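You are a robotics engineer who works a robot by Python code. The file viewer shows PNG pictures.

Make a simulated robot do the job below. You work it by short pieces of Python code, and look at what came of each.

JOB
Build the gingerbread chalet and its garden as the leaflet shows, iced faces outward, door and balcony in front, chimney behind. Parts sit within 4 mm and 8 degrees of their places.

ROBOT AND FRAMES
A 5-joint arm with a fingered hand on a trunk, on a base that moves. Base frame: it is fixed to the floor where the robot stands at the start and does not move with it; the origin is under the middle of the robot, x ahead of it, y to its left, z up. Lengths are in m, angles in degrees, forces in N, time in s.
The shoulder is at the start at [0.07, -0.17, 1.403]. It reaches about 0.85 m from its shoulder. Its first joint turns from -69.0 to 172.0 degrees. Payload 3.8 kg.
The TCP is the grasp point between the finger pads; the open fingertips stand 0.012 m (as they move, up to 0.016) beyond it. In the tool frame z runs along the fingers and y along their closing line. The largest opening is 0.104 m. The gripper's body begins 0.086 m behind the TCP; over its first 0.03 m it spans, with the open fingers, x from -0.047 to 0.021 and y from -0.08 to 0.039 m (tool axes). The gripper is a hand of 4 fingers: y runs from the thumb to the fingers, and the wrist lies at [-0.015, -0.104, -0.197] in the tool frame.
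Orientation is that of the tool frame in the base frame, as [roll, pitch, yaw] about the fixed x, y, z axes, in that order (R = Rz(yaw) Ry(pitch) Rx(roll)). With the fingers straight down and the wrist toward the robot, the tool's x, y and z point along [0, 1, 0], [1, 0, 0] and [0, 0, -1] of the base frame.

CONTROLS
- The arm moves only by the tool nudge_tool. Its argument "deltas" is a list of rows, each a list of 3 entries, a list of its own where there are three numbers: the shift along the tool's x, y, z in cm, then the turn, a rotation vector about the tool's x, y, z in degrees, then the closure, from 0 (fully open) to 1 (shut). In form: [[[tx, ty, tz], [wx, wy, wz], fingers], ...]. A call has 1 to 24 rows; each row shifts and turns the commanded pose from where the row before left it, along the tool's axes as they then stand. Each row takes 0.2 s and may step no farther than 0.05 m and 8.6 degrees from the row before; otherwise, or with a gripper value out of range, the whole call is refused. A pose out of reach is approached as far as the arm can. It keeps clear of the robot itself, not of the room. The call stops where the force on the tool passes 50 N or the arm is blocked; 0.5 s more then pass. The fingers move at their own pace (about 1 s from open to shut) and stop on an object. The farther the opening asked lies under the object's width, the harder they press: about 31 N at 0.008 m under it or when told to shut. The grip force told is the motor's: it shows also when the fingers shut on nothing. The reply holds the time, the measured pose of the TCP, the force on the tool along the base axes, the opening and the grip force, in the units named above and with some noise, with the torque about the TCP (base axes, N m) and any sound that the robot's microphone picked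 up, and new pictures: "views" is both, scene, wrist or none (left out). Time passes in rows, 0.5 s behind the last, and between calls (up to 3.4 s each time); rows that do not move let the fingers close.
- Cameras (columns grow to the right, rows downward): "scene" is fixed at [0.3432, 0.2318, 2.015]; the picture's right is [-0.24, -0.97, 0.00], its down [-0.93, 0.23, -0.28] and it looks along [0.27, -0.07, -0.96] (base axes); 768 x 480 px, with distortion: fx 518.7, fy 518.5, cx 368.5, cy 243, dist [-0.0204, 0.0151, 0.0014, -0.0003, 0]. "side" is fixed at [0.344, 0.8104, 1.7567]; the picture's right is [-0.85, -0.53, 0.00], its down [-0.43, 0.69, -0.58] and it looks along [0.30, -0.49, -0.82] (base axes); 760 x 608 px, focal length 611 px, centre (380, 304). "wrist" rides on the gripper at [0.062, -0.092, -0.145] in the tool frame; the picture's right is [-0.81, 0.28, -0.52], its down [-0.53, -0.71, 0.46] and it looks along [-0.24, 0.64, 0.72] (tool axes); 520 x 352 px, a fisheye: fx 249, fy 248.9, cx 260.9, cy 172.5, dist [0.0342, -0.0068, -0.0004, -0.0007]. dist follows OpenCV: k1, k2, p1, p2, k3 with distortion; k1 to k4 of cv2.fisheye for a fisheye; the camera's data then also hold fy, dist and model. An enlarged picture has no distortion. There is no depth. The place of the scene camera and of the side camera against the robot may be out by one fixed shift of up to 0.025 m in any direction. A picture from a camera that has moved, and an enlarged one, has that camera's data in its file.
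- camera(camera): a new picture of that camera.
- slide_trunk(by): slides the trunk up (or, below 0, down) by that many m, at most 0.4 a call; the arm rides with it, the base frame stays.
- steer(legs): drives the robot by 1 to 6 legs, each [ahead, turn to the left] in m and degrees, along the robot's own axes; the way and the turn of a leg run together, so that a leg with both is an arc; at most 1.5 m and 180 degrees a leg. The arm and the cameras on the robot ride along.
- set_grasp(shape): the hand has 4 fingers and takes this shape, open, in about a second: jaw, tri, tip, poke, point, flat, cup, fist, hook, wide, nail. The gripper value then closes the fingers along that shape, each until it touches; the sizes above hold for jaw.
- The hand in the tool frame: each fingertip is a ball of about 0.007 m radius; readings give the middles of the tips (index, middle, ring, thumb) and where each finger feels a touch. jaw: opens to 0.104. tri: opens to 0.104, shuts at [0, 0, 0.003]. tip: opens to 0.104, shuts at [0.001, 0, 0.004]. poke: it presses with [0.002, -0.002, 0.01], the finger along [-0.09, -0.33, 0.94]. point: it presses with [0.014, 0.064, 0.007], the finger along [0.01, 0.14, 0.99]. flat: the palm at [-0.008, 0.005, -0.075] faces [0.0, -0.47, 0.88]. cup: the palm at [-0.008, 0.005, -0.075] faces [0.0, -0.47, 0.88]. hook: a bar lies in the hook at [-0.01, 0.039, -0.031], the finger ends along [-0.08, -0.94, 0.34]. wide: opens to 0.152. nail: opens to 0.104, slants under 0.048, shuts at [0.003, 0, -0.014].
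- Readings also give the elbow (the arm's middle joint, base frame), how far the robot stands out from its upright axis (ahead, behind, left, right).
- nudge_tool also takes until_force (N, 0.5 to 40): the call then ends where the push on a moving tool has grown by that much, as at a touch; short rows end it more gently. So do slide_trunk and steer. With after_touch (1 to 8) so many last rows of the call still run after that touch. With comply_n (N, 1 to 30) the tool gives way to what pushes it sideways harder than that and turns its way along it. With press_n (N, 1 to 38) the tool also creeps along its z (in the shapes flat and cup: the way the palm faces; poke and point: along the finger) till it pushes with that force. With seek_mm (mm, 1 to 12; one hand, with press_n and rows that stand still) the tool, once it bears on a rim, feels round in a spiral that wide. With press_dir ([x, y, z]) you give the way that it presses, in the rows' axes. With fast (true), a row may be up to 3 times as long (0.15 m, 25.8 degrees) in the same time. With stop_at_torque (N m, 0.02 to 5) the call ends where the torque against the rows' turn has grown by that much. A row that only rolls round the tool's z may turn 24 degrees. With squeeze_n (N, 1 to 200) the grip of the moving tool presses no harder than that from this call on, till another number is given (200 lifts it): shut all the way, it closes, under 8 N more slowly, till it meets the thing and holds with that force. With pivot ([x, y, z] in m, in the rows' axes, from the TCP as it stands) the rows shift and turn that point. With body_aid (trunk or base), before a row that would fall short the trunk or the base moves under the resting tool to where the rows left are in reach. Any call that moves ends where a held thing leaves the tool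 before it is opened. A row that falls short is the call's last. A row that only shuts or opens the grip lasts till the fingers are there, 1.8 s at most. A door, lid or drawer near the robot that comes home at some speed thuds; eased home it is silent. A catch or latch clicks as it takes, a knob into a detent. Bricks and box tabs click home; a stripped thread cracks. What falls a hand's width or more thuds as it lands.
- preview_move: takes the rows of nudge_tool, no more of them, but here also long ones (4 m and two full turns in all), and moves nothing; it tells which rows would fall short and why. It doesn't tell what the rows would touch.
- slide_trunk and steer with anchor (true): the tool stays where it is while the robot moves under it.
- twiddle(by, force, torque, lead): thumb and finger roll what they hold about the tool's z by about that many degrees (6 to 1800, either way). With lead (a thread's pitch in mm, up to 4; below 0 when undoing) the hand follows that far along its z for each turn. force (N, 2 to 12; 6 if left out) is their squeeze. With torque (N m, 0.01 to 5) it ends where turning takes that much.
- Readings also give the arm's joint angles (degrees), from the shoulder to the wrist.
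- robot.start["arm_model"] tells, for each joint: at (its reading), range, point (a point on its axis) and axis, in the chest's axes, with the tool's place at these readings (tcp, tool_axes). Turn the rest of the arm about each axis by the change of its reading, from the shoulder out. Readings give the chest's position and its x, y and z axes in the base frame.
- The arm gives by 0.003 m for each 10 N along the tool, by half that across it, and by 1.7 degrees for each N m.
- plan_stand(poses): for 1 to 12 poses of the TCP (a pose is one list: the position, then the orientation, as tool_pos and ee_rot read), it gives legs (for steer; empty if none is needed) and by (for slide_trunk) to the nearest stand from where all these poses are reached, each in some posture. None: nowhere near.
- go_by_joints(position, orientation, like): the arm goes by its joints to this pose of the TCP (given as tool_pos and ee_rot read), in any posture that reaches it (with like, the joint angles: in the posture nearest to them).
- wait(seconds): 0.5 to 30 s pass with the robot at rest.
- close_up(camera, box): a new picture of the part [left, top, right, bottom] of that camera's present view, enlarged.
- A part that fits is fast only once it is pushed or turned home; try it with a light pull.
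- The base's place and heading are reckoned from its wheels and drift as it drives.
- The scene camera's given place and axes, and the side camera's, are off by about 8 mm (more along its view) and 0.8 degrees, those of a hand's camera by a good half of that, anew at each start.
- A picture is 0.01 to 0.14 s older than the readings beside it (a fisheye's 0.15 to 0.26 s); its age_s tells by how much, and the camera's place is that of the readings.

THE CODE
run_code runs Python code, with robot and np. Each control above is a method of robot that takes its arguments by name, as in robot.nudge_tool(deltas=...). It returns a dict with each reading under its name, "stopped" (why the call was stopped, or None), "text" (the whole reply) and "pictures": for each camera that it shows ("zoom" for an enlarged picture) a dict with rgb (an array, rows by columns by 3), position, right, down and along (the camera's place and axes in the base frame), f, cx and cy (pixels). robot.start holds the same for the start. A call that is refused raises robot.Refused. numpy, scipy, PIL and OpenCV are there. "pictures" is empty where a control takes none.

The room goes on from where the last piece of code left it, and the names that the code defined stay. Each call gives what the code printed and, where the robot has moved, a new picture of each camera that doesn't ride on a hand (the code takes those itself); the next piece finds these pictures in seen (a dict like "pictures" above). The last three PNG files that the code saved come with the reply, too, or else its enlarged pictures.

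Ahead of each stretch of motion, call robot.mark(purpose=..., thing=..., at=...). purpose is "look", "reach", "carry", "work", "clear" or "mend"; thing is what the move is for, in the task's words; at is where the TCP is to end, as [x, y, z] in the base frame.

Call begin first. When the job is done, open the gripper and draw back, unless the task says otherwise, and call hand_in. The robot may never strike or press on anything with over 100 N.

Request:
begin()

```text
The code runs in /workdir/runs/start0.
clock: 0.0
tool_pos: [0.4538, -0.4168, 1.0279]
ee_rot: [179.9, 0.0, 90.0]
ft_force: [0.2, -0.5, 0.5]
moment: [0.02, 0.01, 0.0]
finger_gap: 0.1035
grip_force: 0.1
shape: jaw
fingertips: [[0.0056, 0.0581, 0.0032], [-0.0113, 0.0593, 0.0053], [-0.0283, 0.0592, -0.0004], [0.0003, -0.0582, 0.0019]]
joint angles: [-53.0, 114.0, 0.0, 106.6, 0.0, -16.6, 114.0]
elbow: [0.2015, -0.4799, 1.4603]
trunk travel left (down, up): [-0.855, 0.085]
robot x, y, heading: [-0.0003, -0.0009, -0.2]
stands out: [0.53, 0.272, 0.309, 0.552]
chest position: [-0.0001, 0.0003, 1.4033]
chest axes: [[1.0, 0.0, 0.0], [0.0, 1.0, 0.0003], [0.0, -0.0003, 1.0]]
at 0 s; pictures: scene, side
```

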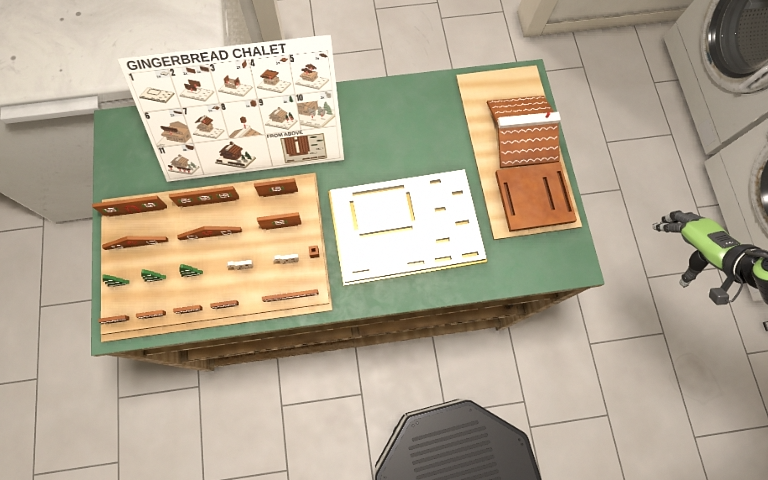

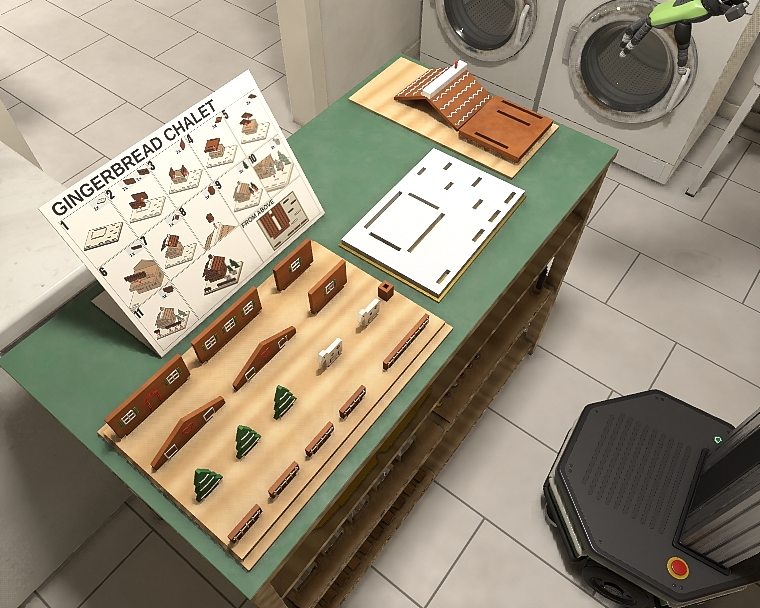

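```python
import json
print({k:v for k,v in robot.start.items() if k not in('pictures','text')})
for k,p in robot.start['pictures'].items():
    print(k,{a:b for a,b in p.items() if a!='rgb'})
from PIL import Image
def sv(p,name): Image.fromarray(np.asarray(p['rgb']).astype(np.uint8)).save(name)
r=robot.close_up(camera='scene',box=[110,25,360,185])
z=r['pictures']['zoom'];print({a:b for a,b in z.items() if a!='rgb'}, z['rgb'].shape); sv(z,'a.png')
r=robot.close_up(camera='side',box=[30,60,340,365])
z=r['pictures']['zoom'];print({a:b for a,b in z.items() if a!='rgb'}, z['rgb'].shape); sv(z,'b.png')
```

```text
{'stopped': None, 'clock': 0.0, 'tool_pos': [0.4538, -0.4168, 1.0279], 'ee_rot': [179.9, 0.0, 90.0], 'ft_force': [0.2, -0.5, 0.5], 'moment': [0.02, 0.01, 0.0], 'finger_gap': 0.1035, 'grip_force': 0.1, 'shape': 'jaw', 'fingertips': [[0.0056, 0.0581, 0.0032], [-0.0113, 0.0593, 0.0053], [-0.0283, 0.0592, -0.0004], [0.0003, -0.0582, 0.0019]], 'joint angles': [-53.0, 114.0, 0.0, 106.6, 0.0, -16.6, 114.0], 'elbow': [0.2015, -0.4799, 1.4603], 'trunk travel left (down, up)': [-0.855, 0.085], 'robot x, y, heading': [-0.0003, -0.0009, -0.2], 'stands out': [0.53, 0.272, 0.309, 0.552], 'chest position': [-0.0001, 0.0003, 1.4033], 'chest axes': [[1.0, 0.0, 0.0], [0.0, 1.0, 0.0003], [0.0, -0.0003, 1.0]], 'arm_model': {'at': [-52.99, 114.01, 0.0, 106.6, 0.0, -16.6, 114.01], 'range': [[-66.0, 170.0], [-23.0, 147.0], [0.0, 0.0], [2.0, 144.0], [0.0, 0.0], [-115.0, 115.0], [-172.0, 172.0]], 'point': [[0.0699, -0.1, 0.0001], [0.0699, -0.1692, 0.0001], [0.103, -0.2622, 0.0251], [0.1981, -0.4793, 0.0597], [0.2563, -0.4816, -0.0159], [0.3496, -0.4314, -0.1769], [0.3827, -0.4314, -0.2208]], 'axis': [[0.0, -1.0, 0.0003], [-0.6019, 0.0002, 0.7985], [0.0, 0.0, 0.0], [0.7295, 0.407, 0.5498],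 [0.0, 0.0, 0.0], [0.7295, 0.407, 0.5498], [0.6019, -0.0002, -0.7985]], 'slides': [False, False, False, False, False, False, False], 'tcp': [0.4541, -0.4164, -0.3741], 'tool_axes': [[0.0, 1.0, -0.0002], [1.0, 0.0, 0.0002], [0.0002, -0.0002, -1.0]]}}
scene {'position': array([0.3432, 0.2318, 2.015 ]), 'right': array([-0.2354, -0.9719,  0.    ]), 'down': array([-0.9323,  0.2258, -0.2826]), 'along': array([ 0.2747, -0.0665, -0.9592]), 'f': 518.7, 'cx': 368.5, 'cy': 243.0, 'fy': 518.5, 'dist': array([-0.0204,  0.0151,  0.0014, -0.0003,  0.    ]), 'model': 'radial', 'age_s': 0.029}
wrist {'position': array([ 0.3632, -0.3555,  1.1732]), 'right': array([ 0.2758, -0.811 ,  0.5161]), 'down': array([-0.7124, -0.5329, -0.4567]), 'along': array([ 0.6454, -0.2417, -0.7246]), 'f': 249.0, 'cx': 260.9, 'cy': 172.5, 'fy': 248.9, 'dist': array([ 0.0342, -0.0068, -0.0004, -0.0007]), 'model': 'fisheye', 'age_s': 0.217}
side {'position': array([0.344 , 0.8104, 1.7567]), 'right': array([-0.851 , -0.5252,  0.    ]), 'down': array([-0.4284,  0.6942, -0.5784]), 'along': array([ 0.3038, -0.4922, -0.8157]), 'f': 610.7, 'cx': 380.0, 'cy': 304.0, 'age_s': 0.044}
{'position': array([0.3432, 0.2318, 2.015 ]), 'right': array([-0.2354, -0.9719,  0.    ]), 'down': array([-0.9323,  0.2258, -0.2826]), 'along': array([ 0.2747, -0.0665, -0.9592]), 'f': 1538.2, 'cx': 782.4, 'cy': 652.0, 'age_s': 0.029} (480, 768, 3)
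{'position': array([0.344 , 0.8104, 1.7567]), 'right': array([-0.851 , -0.5252,  0.    ]), 'down': array([-0.4284,  0.6942, -0.5784]), 'along': array([ 0.3038, -0.4922, -0.8157]), 'f': 1217.3, 'cx': 757.5, 'cy': 486.4, 'age_s': 0.044} (608, 760, 3)
at 0 s; pictures: a.png, b.png
```

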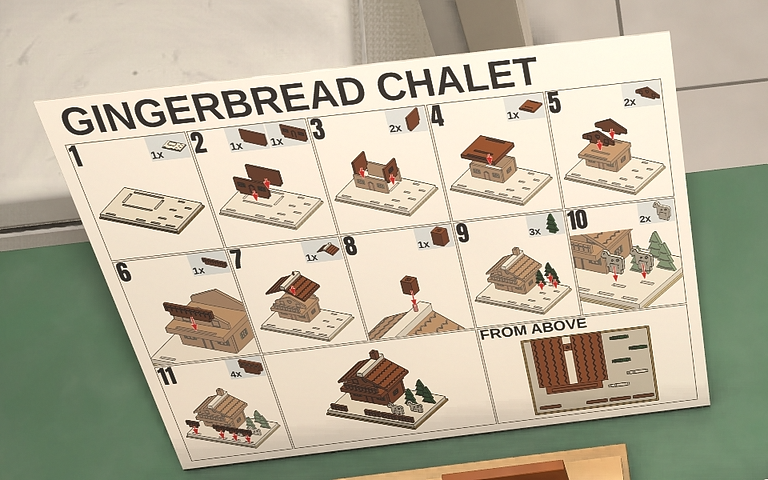

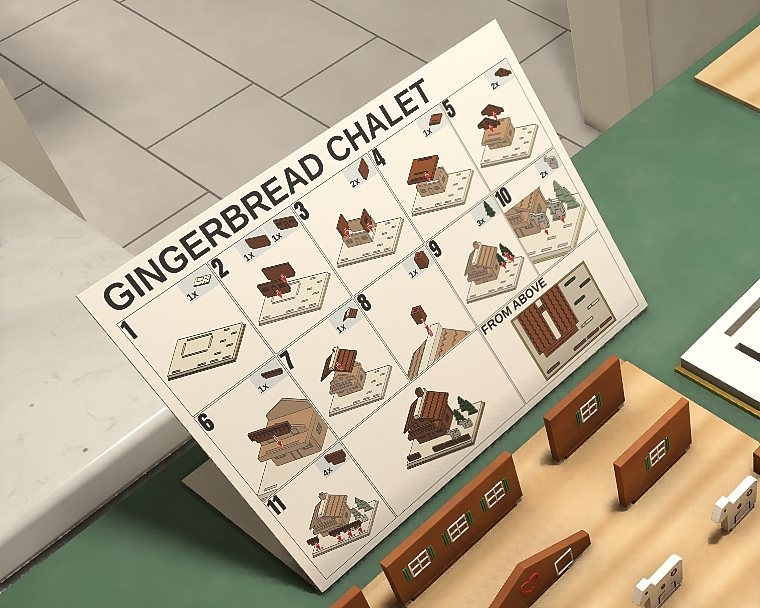

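```python
def zoom(cam,box,name=None):
    r=robot.close_up(camera=cam,box=[int(b) for b in box]); z=r['pictures']['zoom']
    if name: sv(z,name)
    return z
zoom('scene',[125,58,235,126],'a.png');zoom('scene',[225,48,335,116],'b.png');zoom('scene',[140,100,250,168],'c.png')
```

```text
at 0 s; pictures: a.png, b.png, c.png
```

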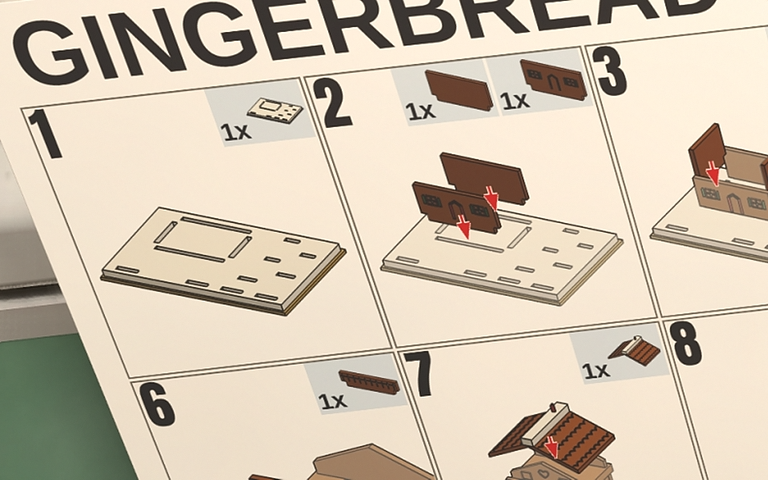

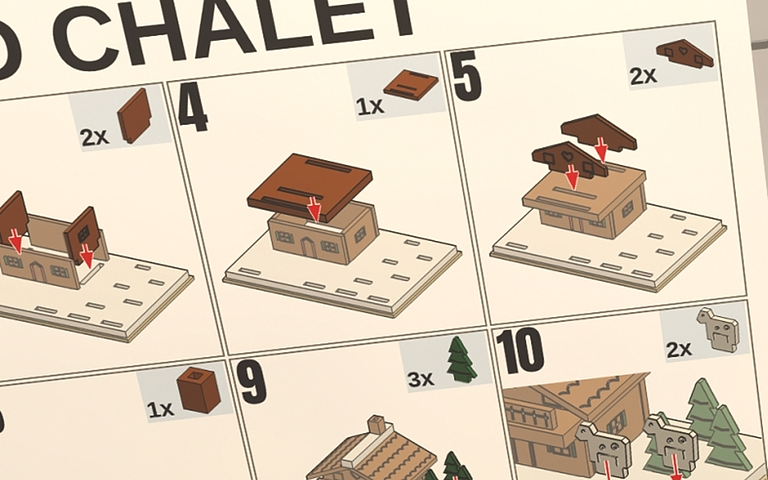

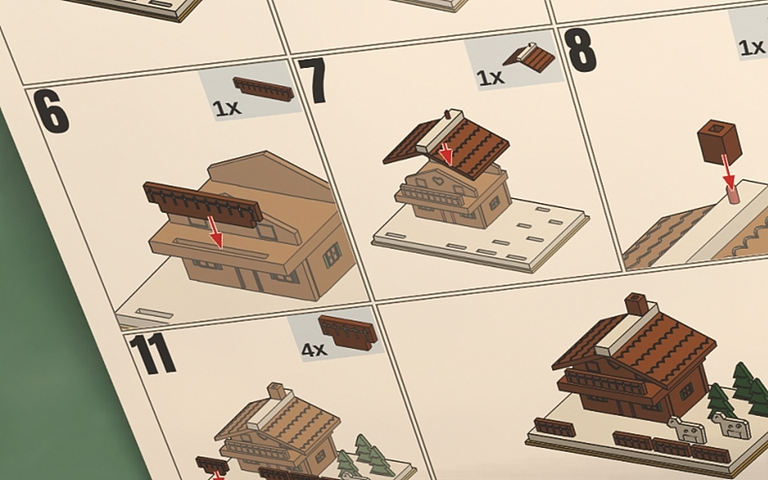

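```python
zoom('scene',[240,90,345,156],'a.png');zoom('scene',[155,125,265,190],'b.png');zoom('scene',[255,120,345,176],'c.png')
```

```text
at 0 s; pictures: a.png, b.png, c.png
```

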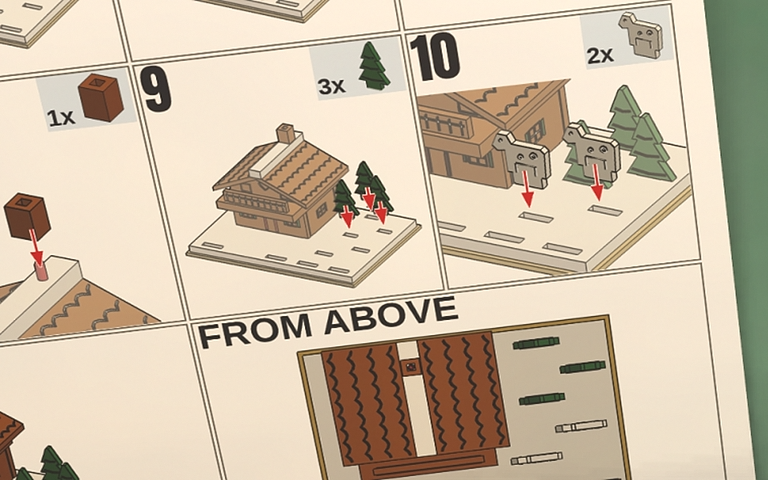

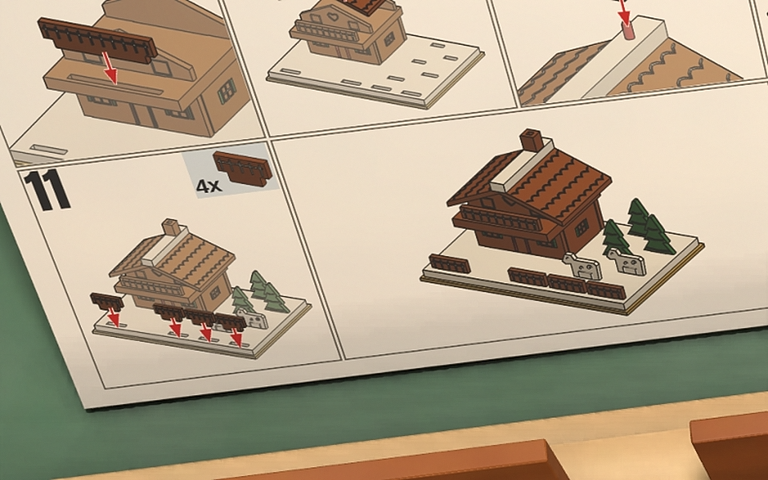

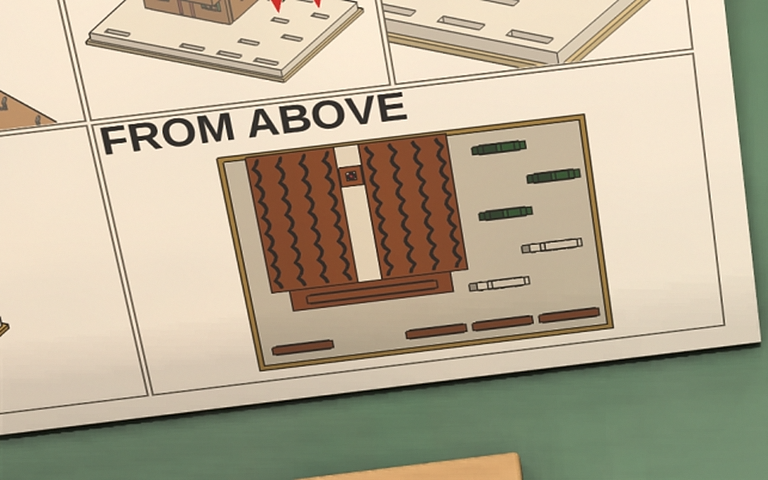

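```python
zoom('scene',[85,165,340,345],'a.png');zoom('scene',[320,160,500,290],'b.png');zoom('scene',[440,80,620,240],'c.png')
```

```text
at 0 s; pictures: a.png, b.png, c.png
```

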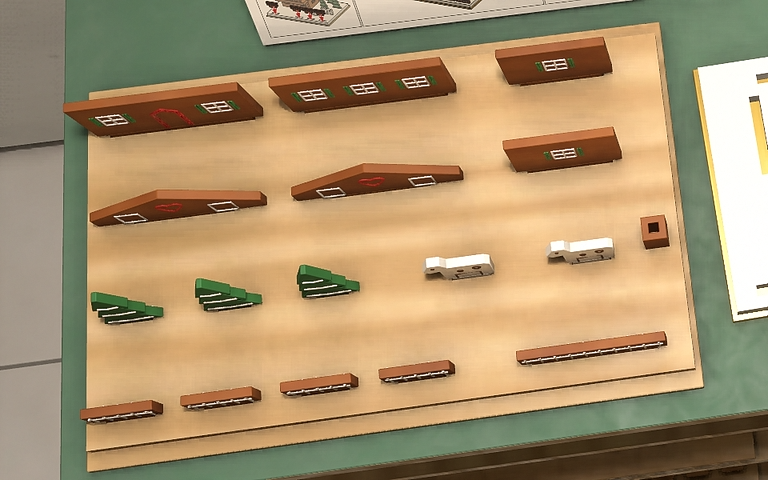

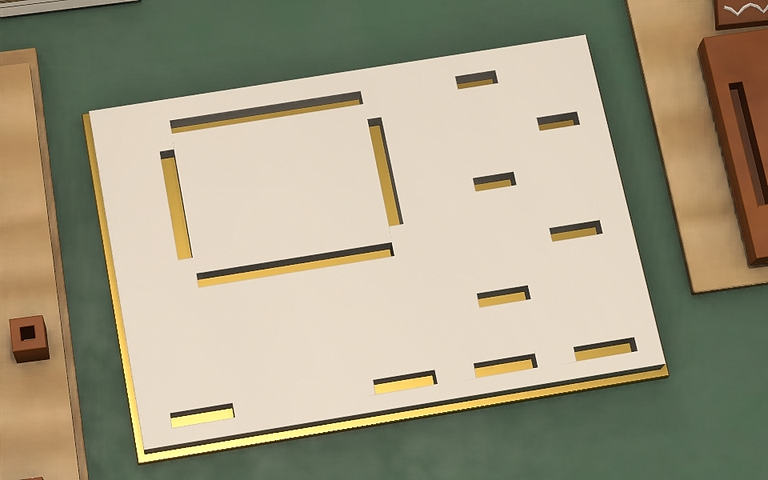

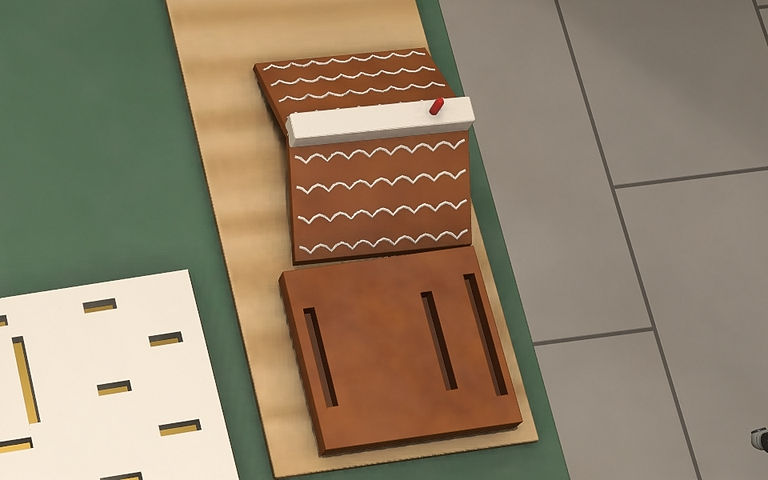

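```python
zoom('side',[90,320,320,570],'a.png');zoom('side',[240,225,460,420],'b.png');zoom('side',[380,50,570,190],'c.png')
```

```text
at 0 s; pictures: a.png, b.png, c.png
```

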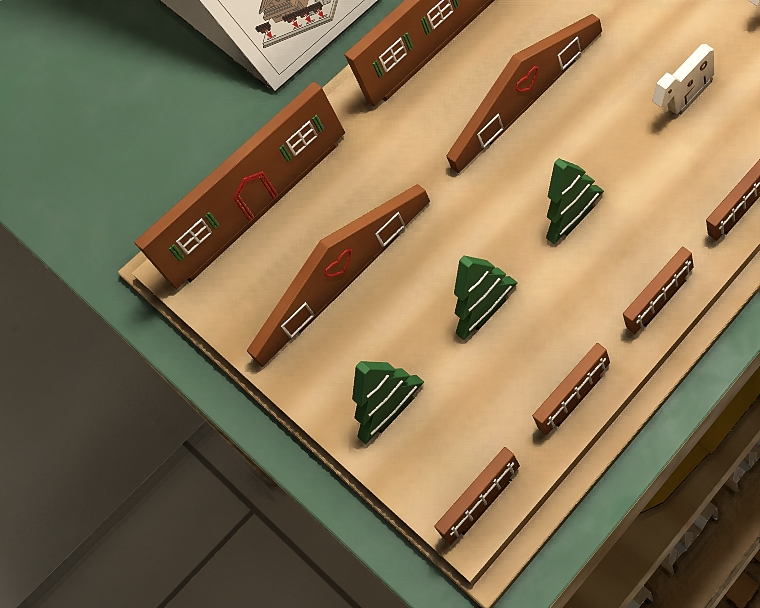

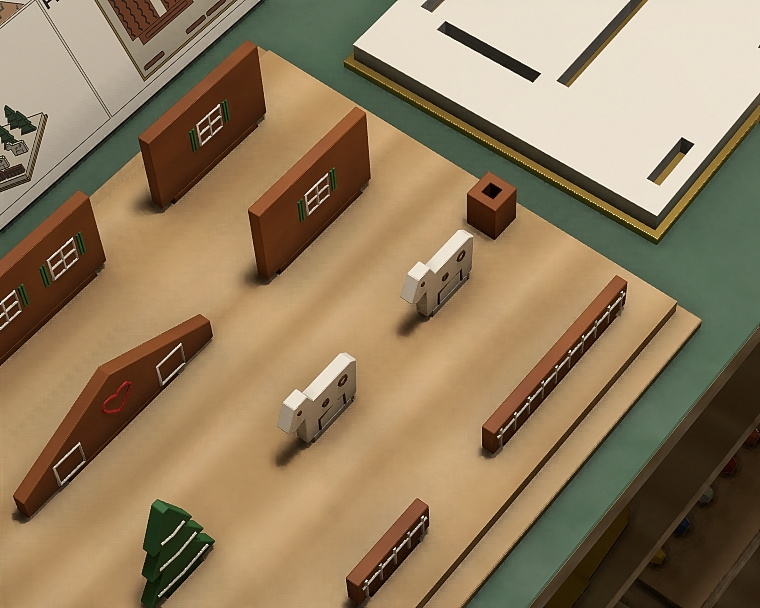

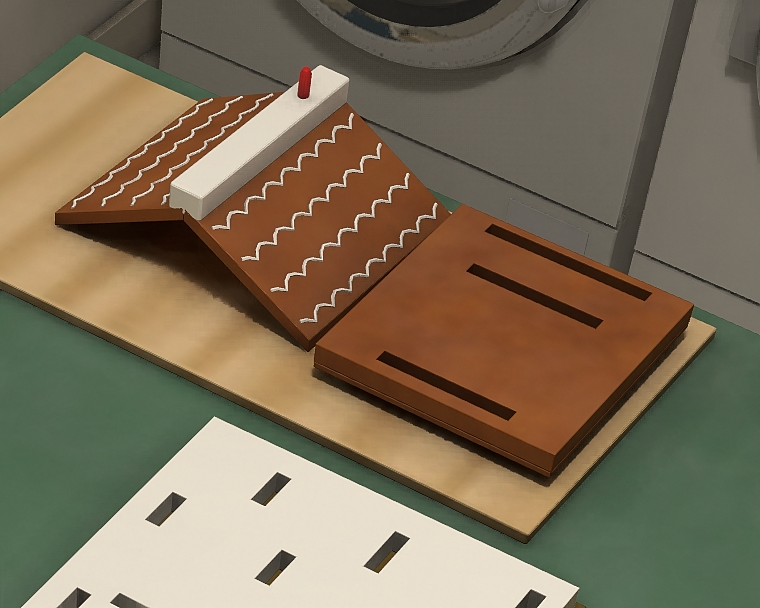

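```python
import cv2, pickle, os
from scipy.spatial.transform import Rotation as Rot
from scipy.optimize import least_squares
Z={}
def zk(key,cam,cx,cy,s=6,name=None):
    W,H=(768,480) if cam=='scene' else ((760,608) if cam=='side' else (520,352))
    w,h=W/s,H/s
    x0=min(max(cx-w/2,0),W-w); y0=min(max(cy-h/2,0),H-h)
    z=zoom(cam,[round(x0),round(y0),round(x0+w),round(y0+h)],name); z['cam']=cam
    Z[key]=z; return z
zk('sc_plate1','scene',385,210,6,'a.png'); zk('sc_plate2','scene',440,205,6,'b.png'); zk('sc_plate3','scene',400,255,6,'c.png')
for k in Z: print(k,Z[k]['f'],Z[k]['cx'],Z[k]['cy'])
print(os.getcwd(), os.listdir('.'))
```

```text
sc_plate1 3105.6 284.9 438.1
sc_plate2 3102.3 -44.7 467.8
sc_plate3 3108.9 194.9 168.0
/workdir/runs/start0 ['now.json', '.link', '.new', 'a.png', '.mark', 'c.png', '.shown', 'printed.txt', 'pics', 'b.png']
at 0 s; pictures: a.png, b.png, c.png
```

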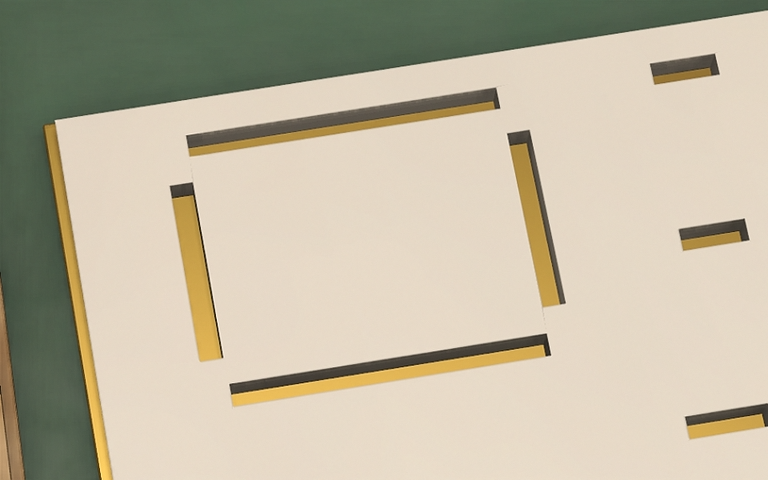

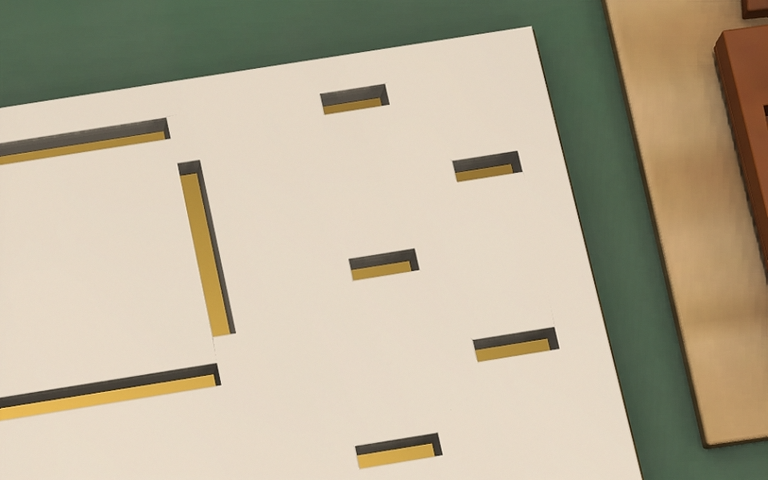

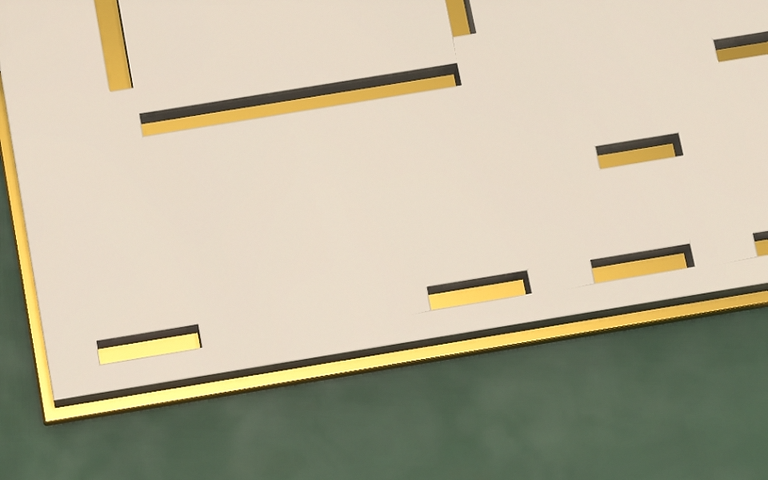

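```python
zk('sd_ceil','side',505,130,6,'a.png'); zk('sd_roof','side',440,92,6,'b.png'); zk('sc_ceil','scene',535,198,6,'c.png')
```

```text
at 0 s; pictures: a.png, b.png, c.png
```

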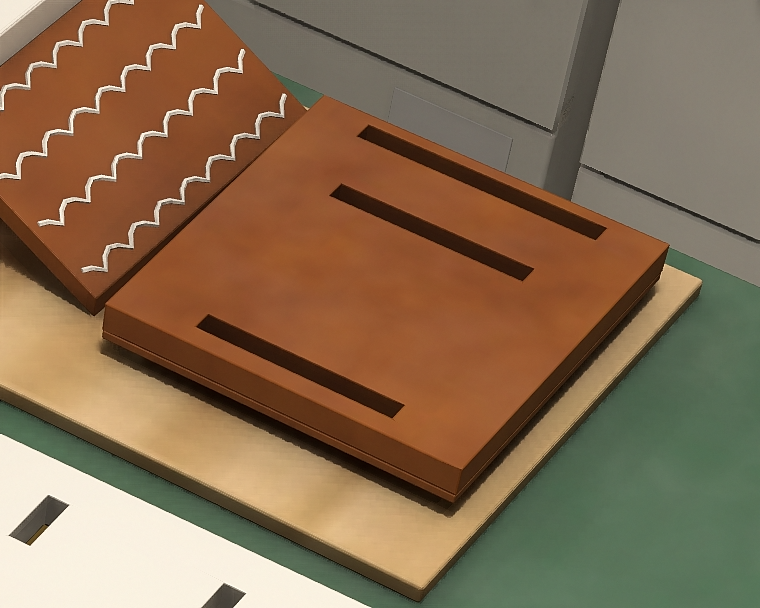

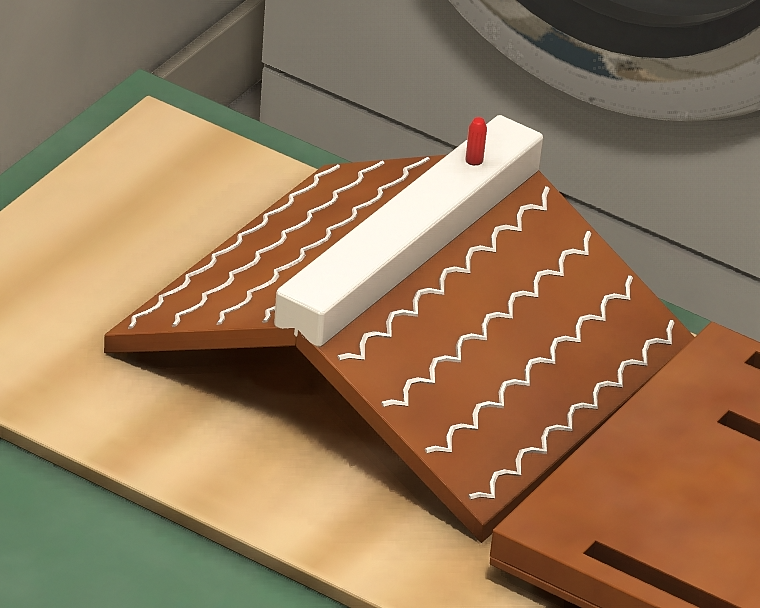

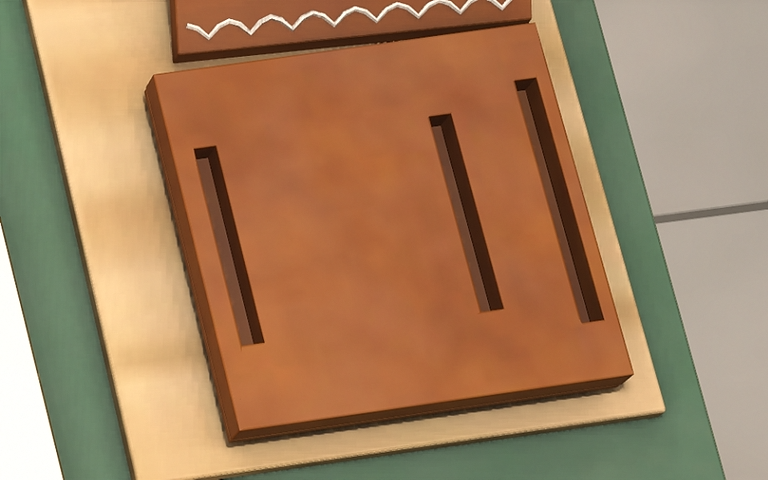

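```python
zk('sd_plate1','side',400,225,6,'a.png'); zk('sd_plate2','side',465,192,6,'b.png'); zk('sd_plate3','side',460,258,6,'c.png')
```

```text
at 0 s; pictures: a.png, b.png, c.png
```

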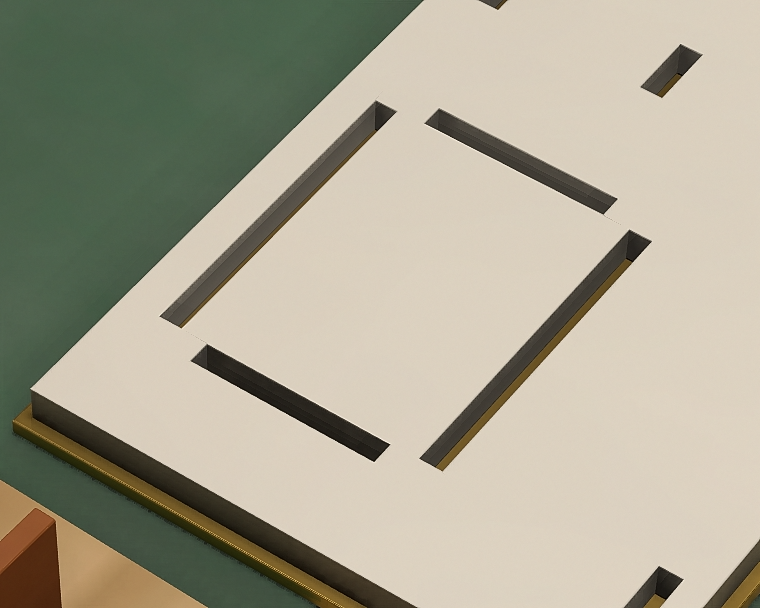

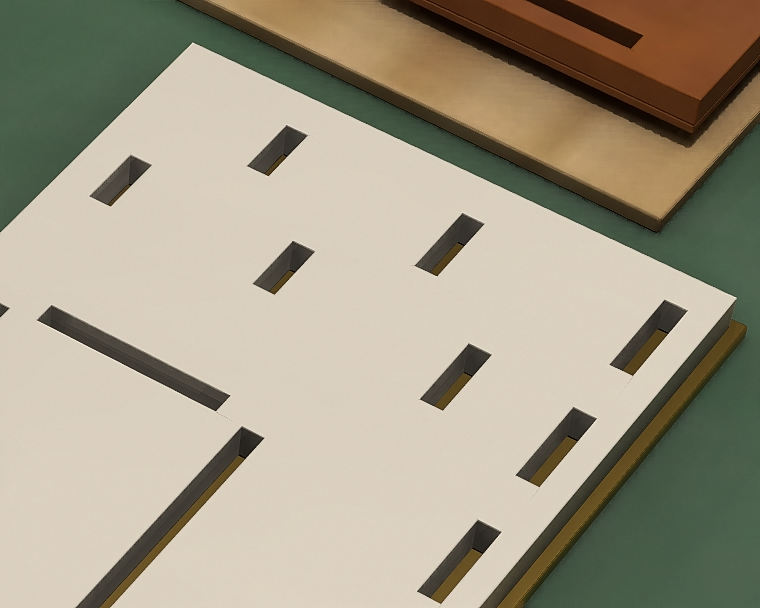

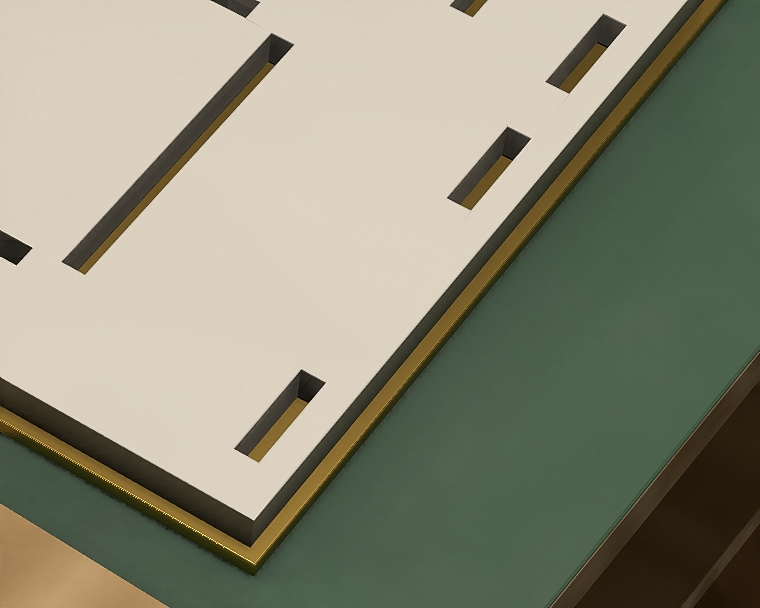

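```python
CORR={'scene':np.zeros(6),'side':np.zeros(6),'wrist':np.zeros(6)}
def campose(z,corr=None):
    c=(CORR if corr is None else corr)[z['cam']]
    R=np.array([z['right'],z['down'],z['along']],float).T
    u,s,vt=np.linalg.svd(R); R=u@vt
    if z['cam']=='wrist':   # correction in camera axes
        return np.array(z['position'])+R@c[:3], R@Rot.from_rotvec(c[3:]).as_matrix()
    return np.array(z['position'])+c[:3], Rot.from_rotvec(c[3:]).as_matrix()@R
def ray(z,uv,corr=None):
    p,R=campose(z,corr); d=R@np.array([(uv[0]-z['cx'])/z['f'],(uv[1]-z['cy'])/z['f'],1]); return p,d/np.linalg.norm(d)
def proj(z,P,corr=None):
    p,R=campose(z,corr); q=(np.atleast_2d(P)-p)@R
    if z.get('model')=='fisheye':
        r=np.hypot(q[:,0],q[:,1])+1e-12; th=np.arctan2(r,q[:,2]); k=z['dist']; td=th*(1+k[0]*th**2+k[1]*th**4+k[2]*th**6+k[3]*th**8)
        return np.c_[z['f']*td*q[:,0]/r+z['cx'],z['fy']*td*q[:,1]/r+z['cy']]
    x,y=q[:,0]/q[:,2],q[:,1]/q[:,2]
    if z.get('model')=='radial':
        k1,k2,p1,p2,k3=z['dist']; r2=x*x+y*y; g=1+k1*r2+k2*r2*r2+k3*r2**3
        x,y=x*g+2*p1*x*y+p2*(r2+2*x*x), y*g+p1*(r2+2*y*y)+2*p2*x*y
    return np.c_[z['f']*x+z['cx'],z.get('fy',z['f'])*y+z['cy']]
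def tri(*obs,corr=None):
    A=np.zeros((3,3));b=np.zeros(3);rs=[ray(Z[k] if isinstance(k,str) else k,uv,corr) for k,uv in obs]
    for p,d in rs: M=np.eye(3)-np.outer(d,d);A+=M;b+=M@p
    P=np.linalg.solve(A,b); return P,max(np.linalg.norm(np.cross(P-p,d)) for p,d in rs)
def onz(k,uv,h,corr=None):
    p,d=ray(Z[k] if isinstance(k,str) else k,uv,corr); return p+d*(h-p[2])/d[2]
np.set_printoptions(precision=4,suppress=True,linewidth=160)
pl={'BL':[('sc_plate1',(55,120)),('sd_plate1',(30,389))],'BR':[('sc_plate2',(532,26)),('sd_plate2',(193,42))],'FL':[('sc_plate3',(54,401)),('sd_plate3',(254,520))],
'c1':[('sc_ceil',(154,75)),('sd_ceil',(106,305))],'c2':[('sc_ceil',(535,23)),('sd_ceil',(323,96))],'c3':[('sc_ceil',(633,374)),('sd_ceil',(670,245))],'c4':[('sc_ceil',(238,432)),('sd_ceil',(462,469))]}
for k,v in pl.items(): print(k,*tri(*v))
zk('sc_r1','scene',150,222,6,'a.png'); zk('sc_r2','scene',255,208,6,'b.png'); zk('sc_r3','scene',150,295,6,'c.png')
```

```text
BL [0.8016 0.2103 0.907 ] 0.0030914243223832214
BR [ 0.7809 -0.1069  0.901 ] 0.0030109765387384673
FL [0.5863 0.2255 0.9051] 0.0008505744712377486
c1 [ 0.7577 -0.1756  0.9102] 0.0030367800214494587
c2 [ 0.7443 -0.3276  0.9091] 0.0029075400939531653
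c3 [ 0.5989 -0.3151  0.9081] 0.002400726890482495
c4 [ 0.6121 -0.1618  0.9106] 0.0017894131636257932
at 0 s; pictures: a.png, b.png, c.png
```

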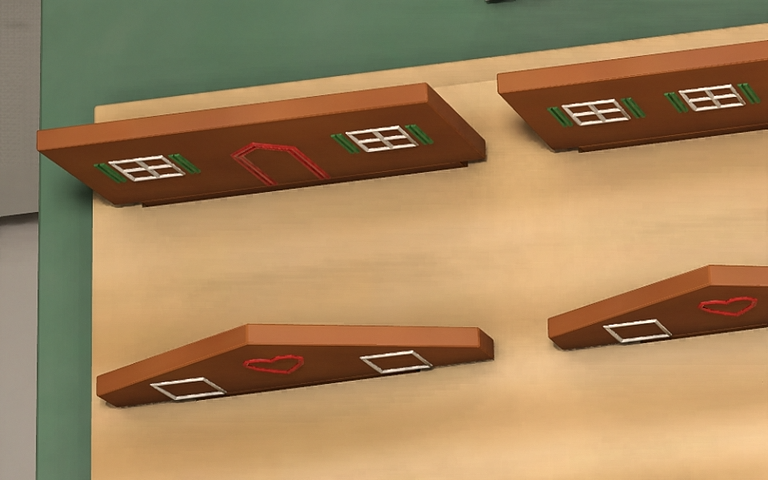

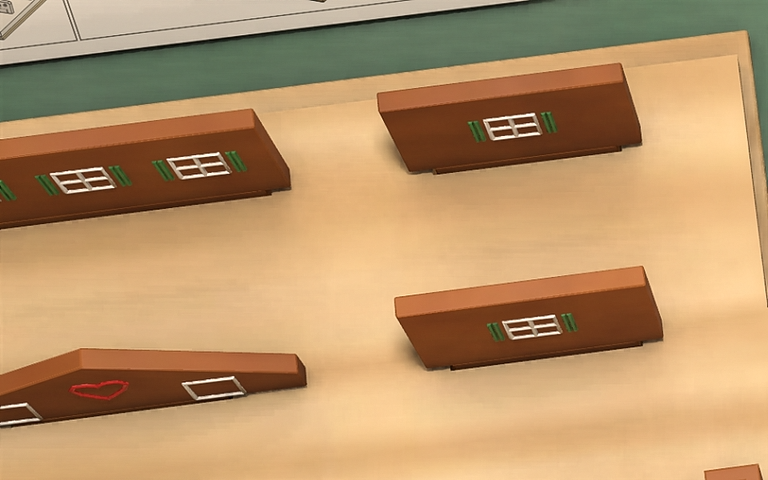

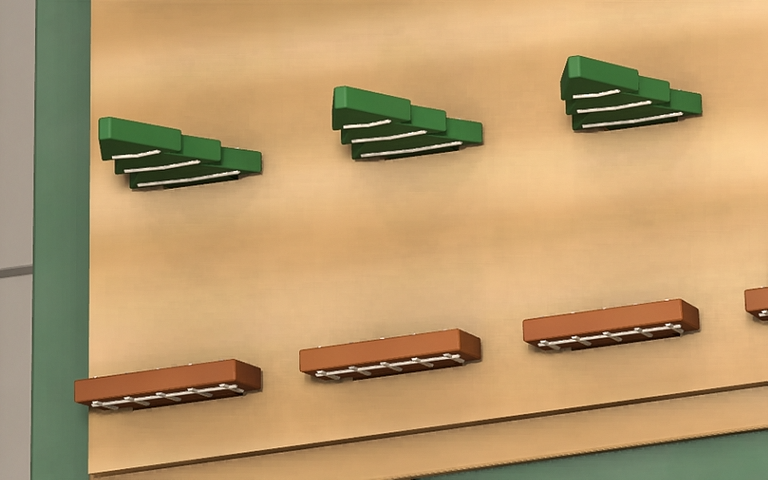

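```python
zk('sc_r4','scene',272,275,6,'a.png'); zk('sc_roof','scene',525,132,6,'b.png'); zk('sc_plate4','scene',450,250,6,'c.png')
```

```text
at 0 s; pictures: a.png, b.png, c.png
```

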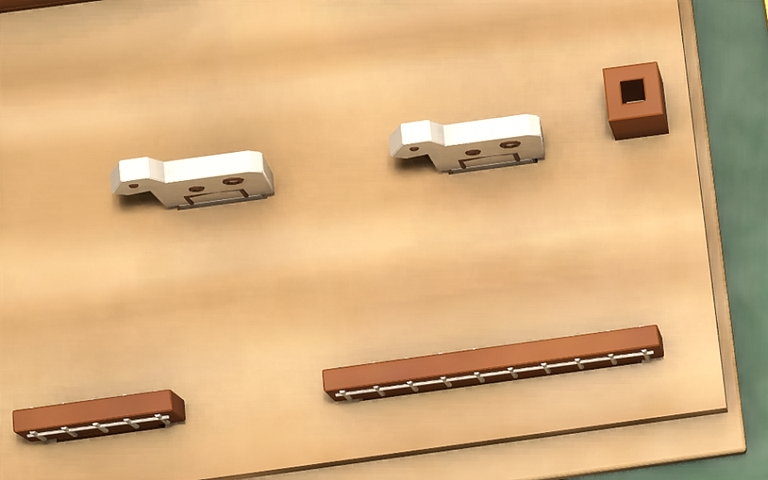

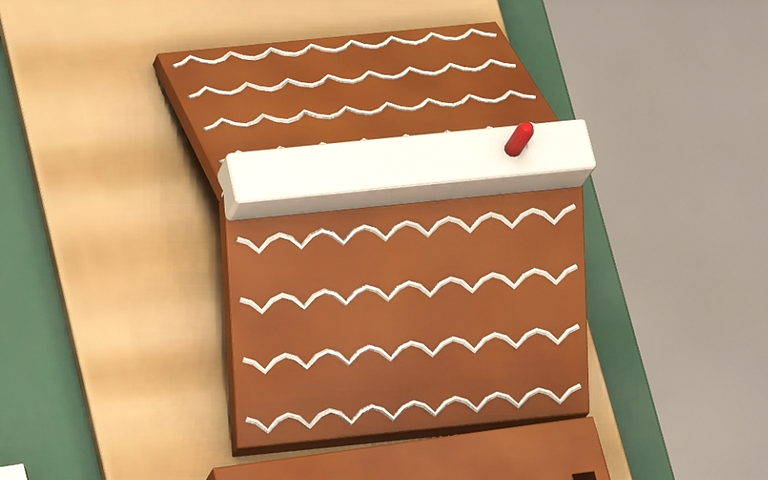

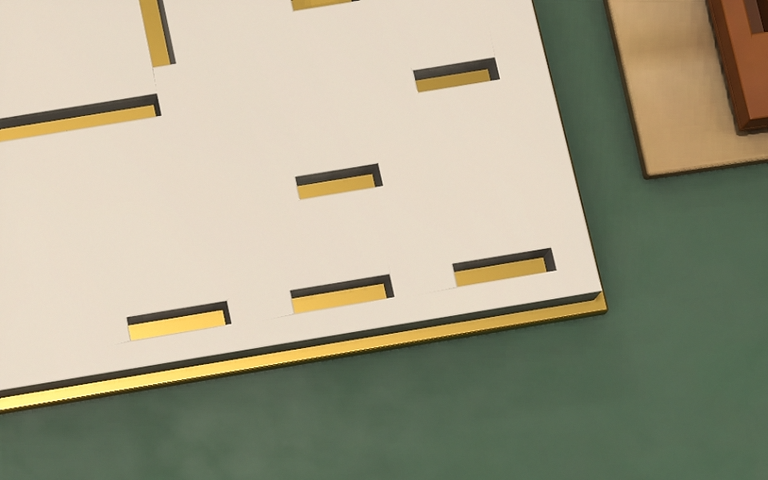

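```python
zk('sd_r1','side',155,400,6,'a.png'); zk('sd_r2','side',245,335,6,'b.png'); zk('sd_r3','side',325,282,6,'c.png')
```

```text
at 0 s; pictures: a.png, b.png, c.png
```

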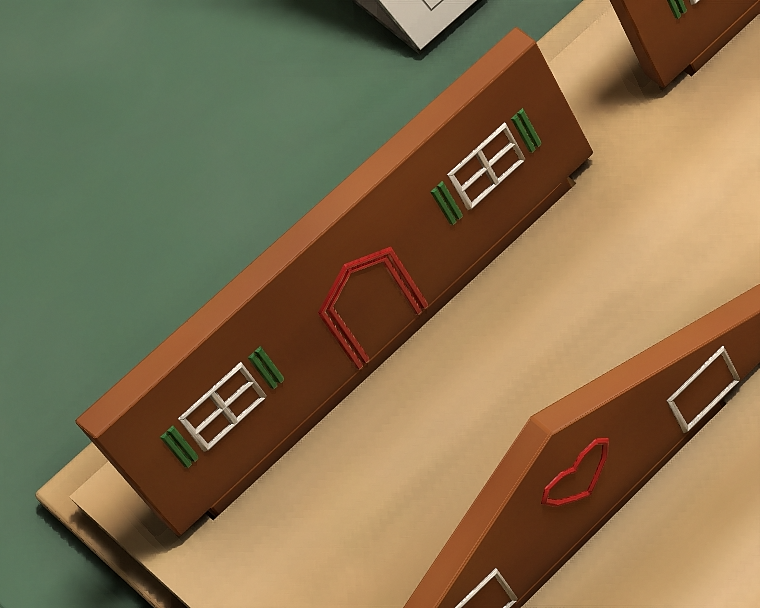

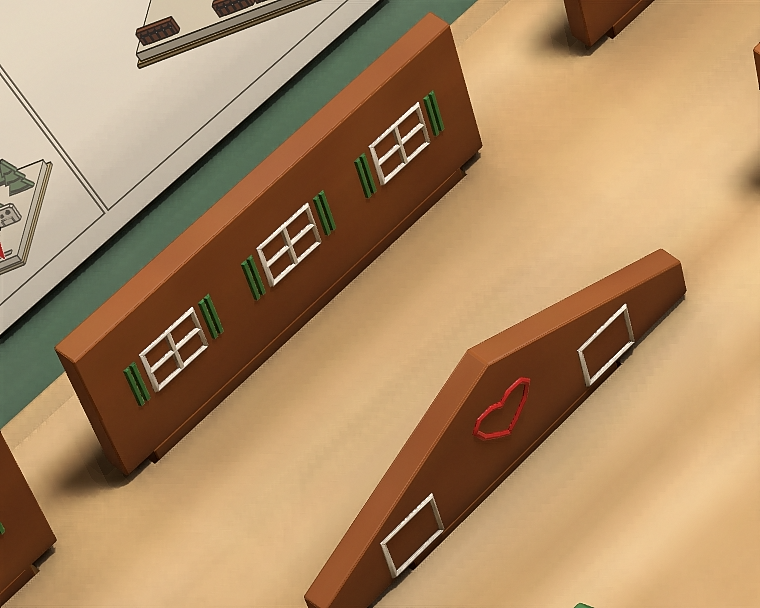

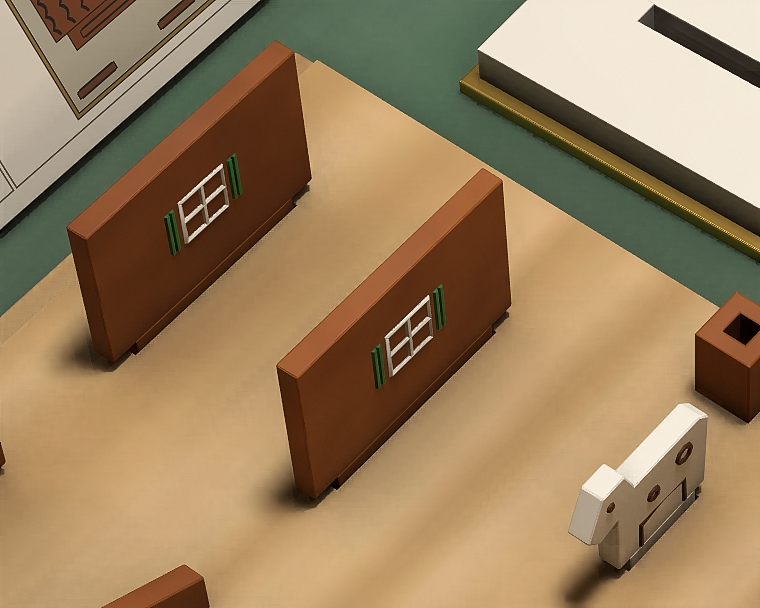

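```python
zk('sd_r4','side',378,328,6,'a.png'); zk('sd_r5','side',305,415,6,'b.png'); zk('sd_r6','side',245,505,6,'c.png')
```

```text
at 0 s; pictures: a.png, b.png, c.png
```

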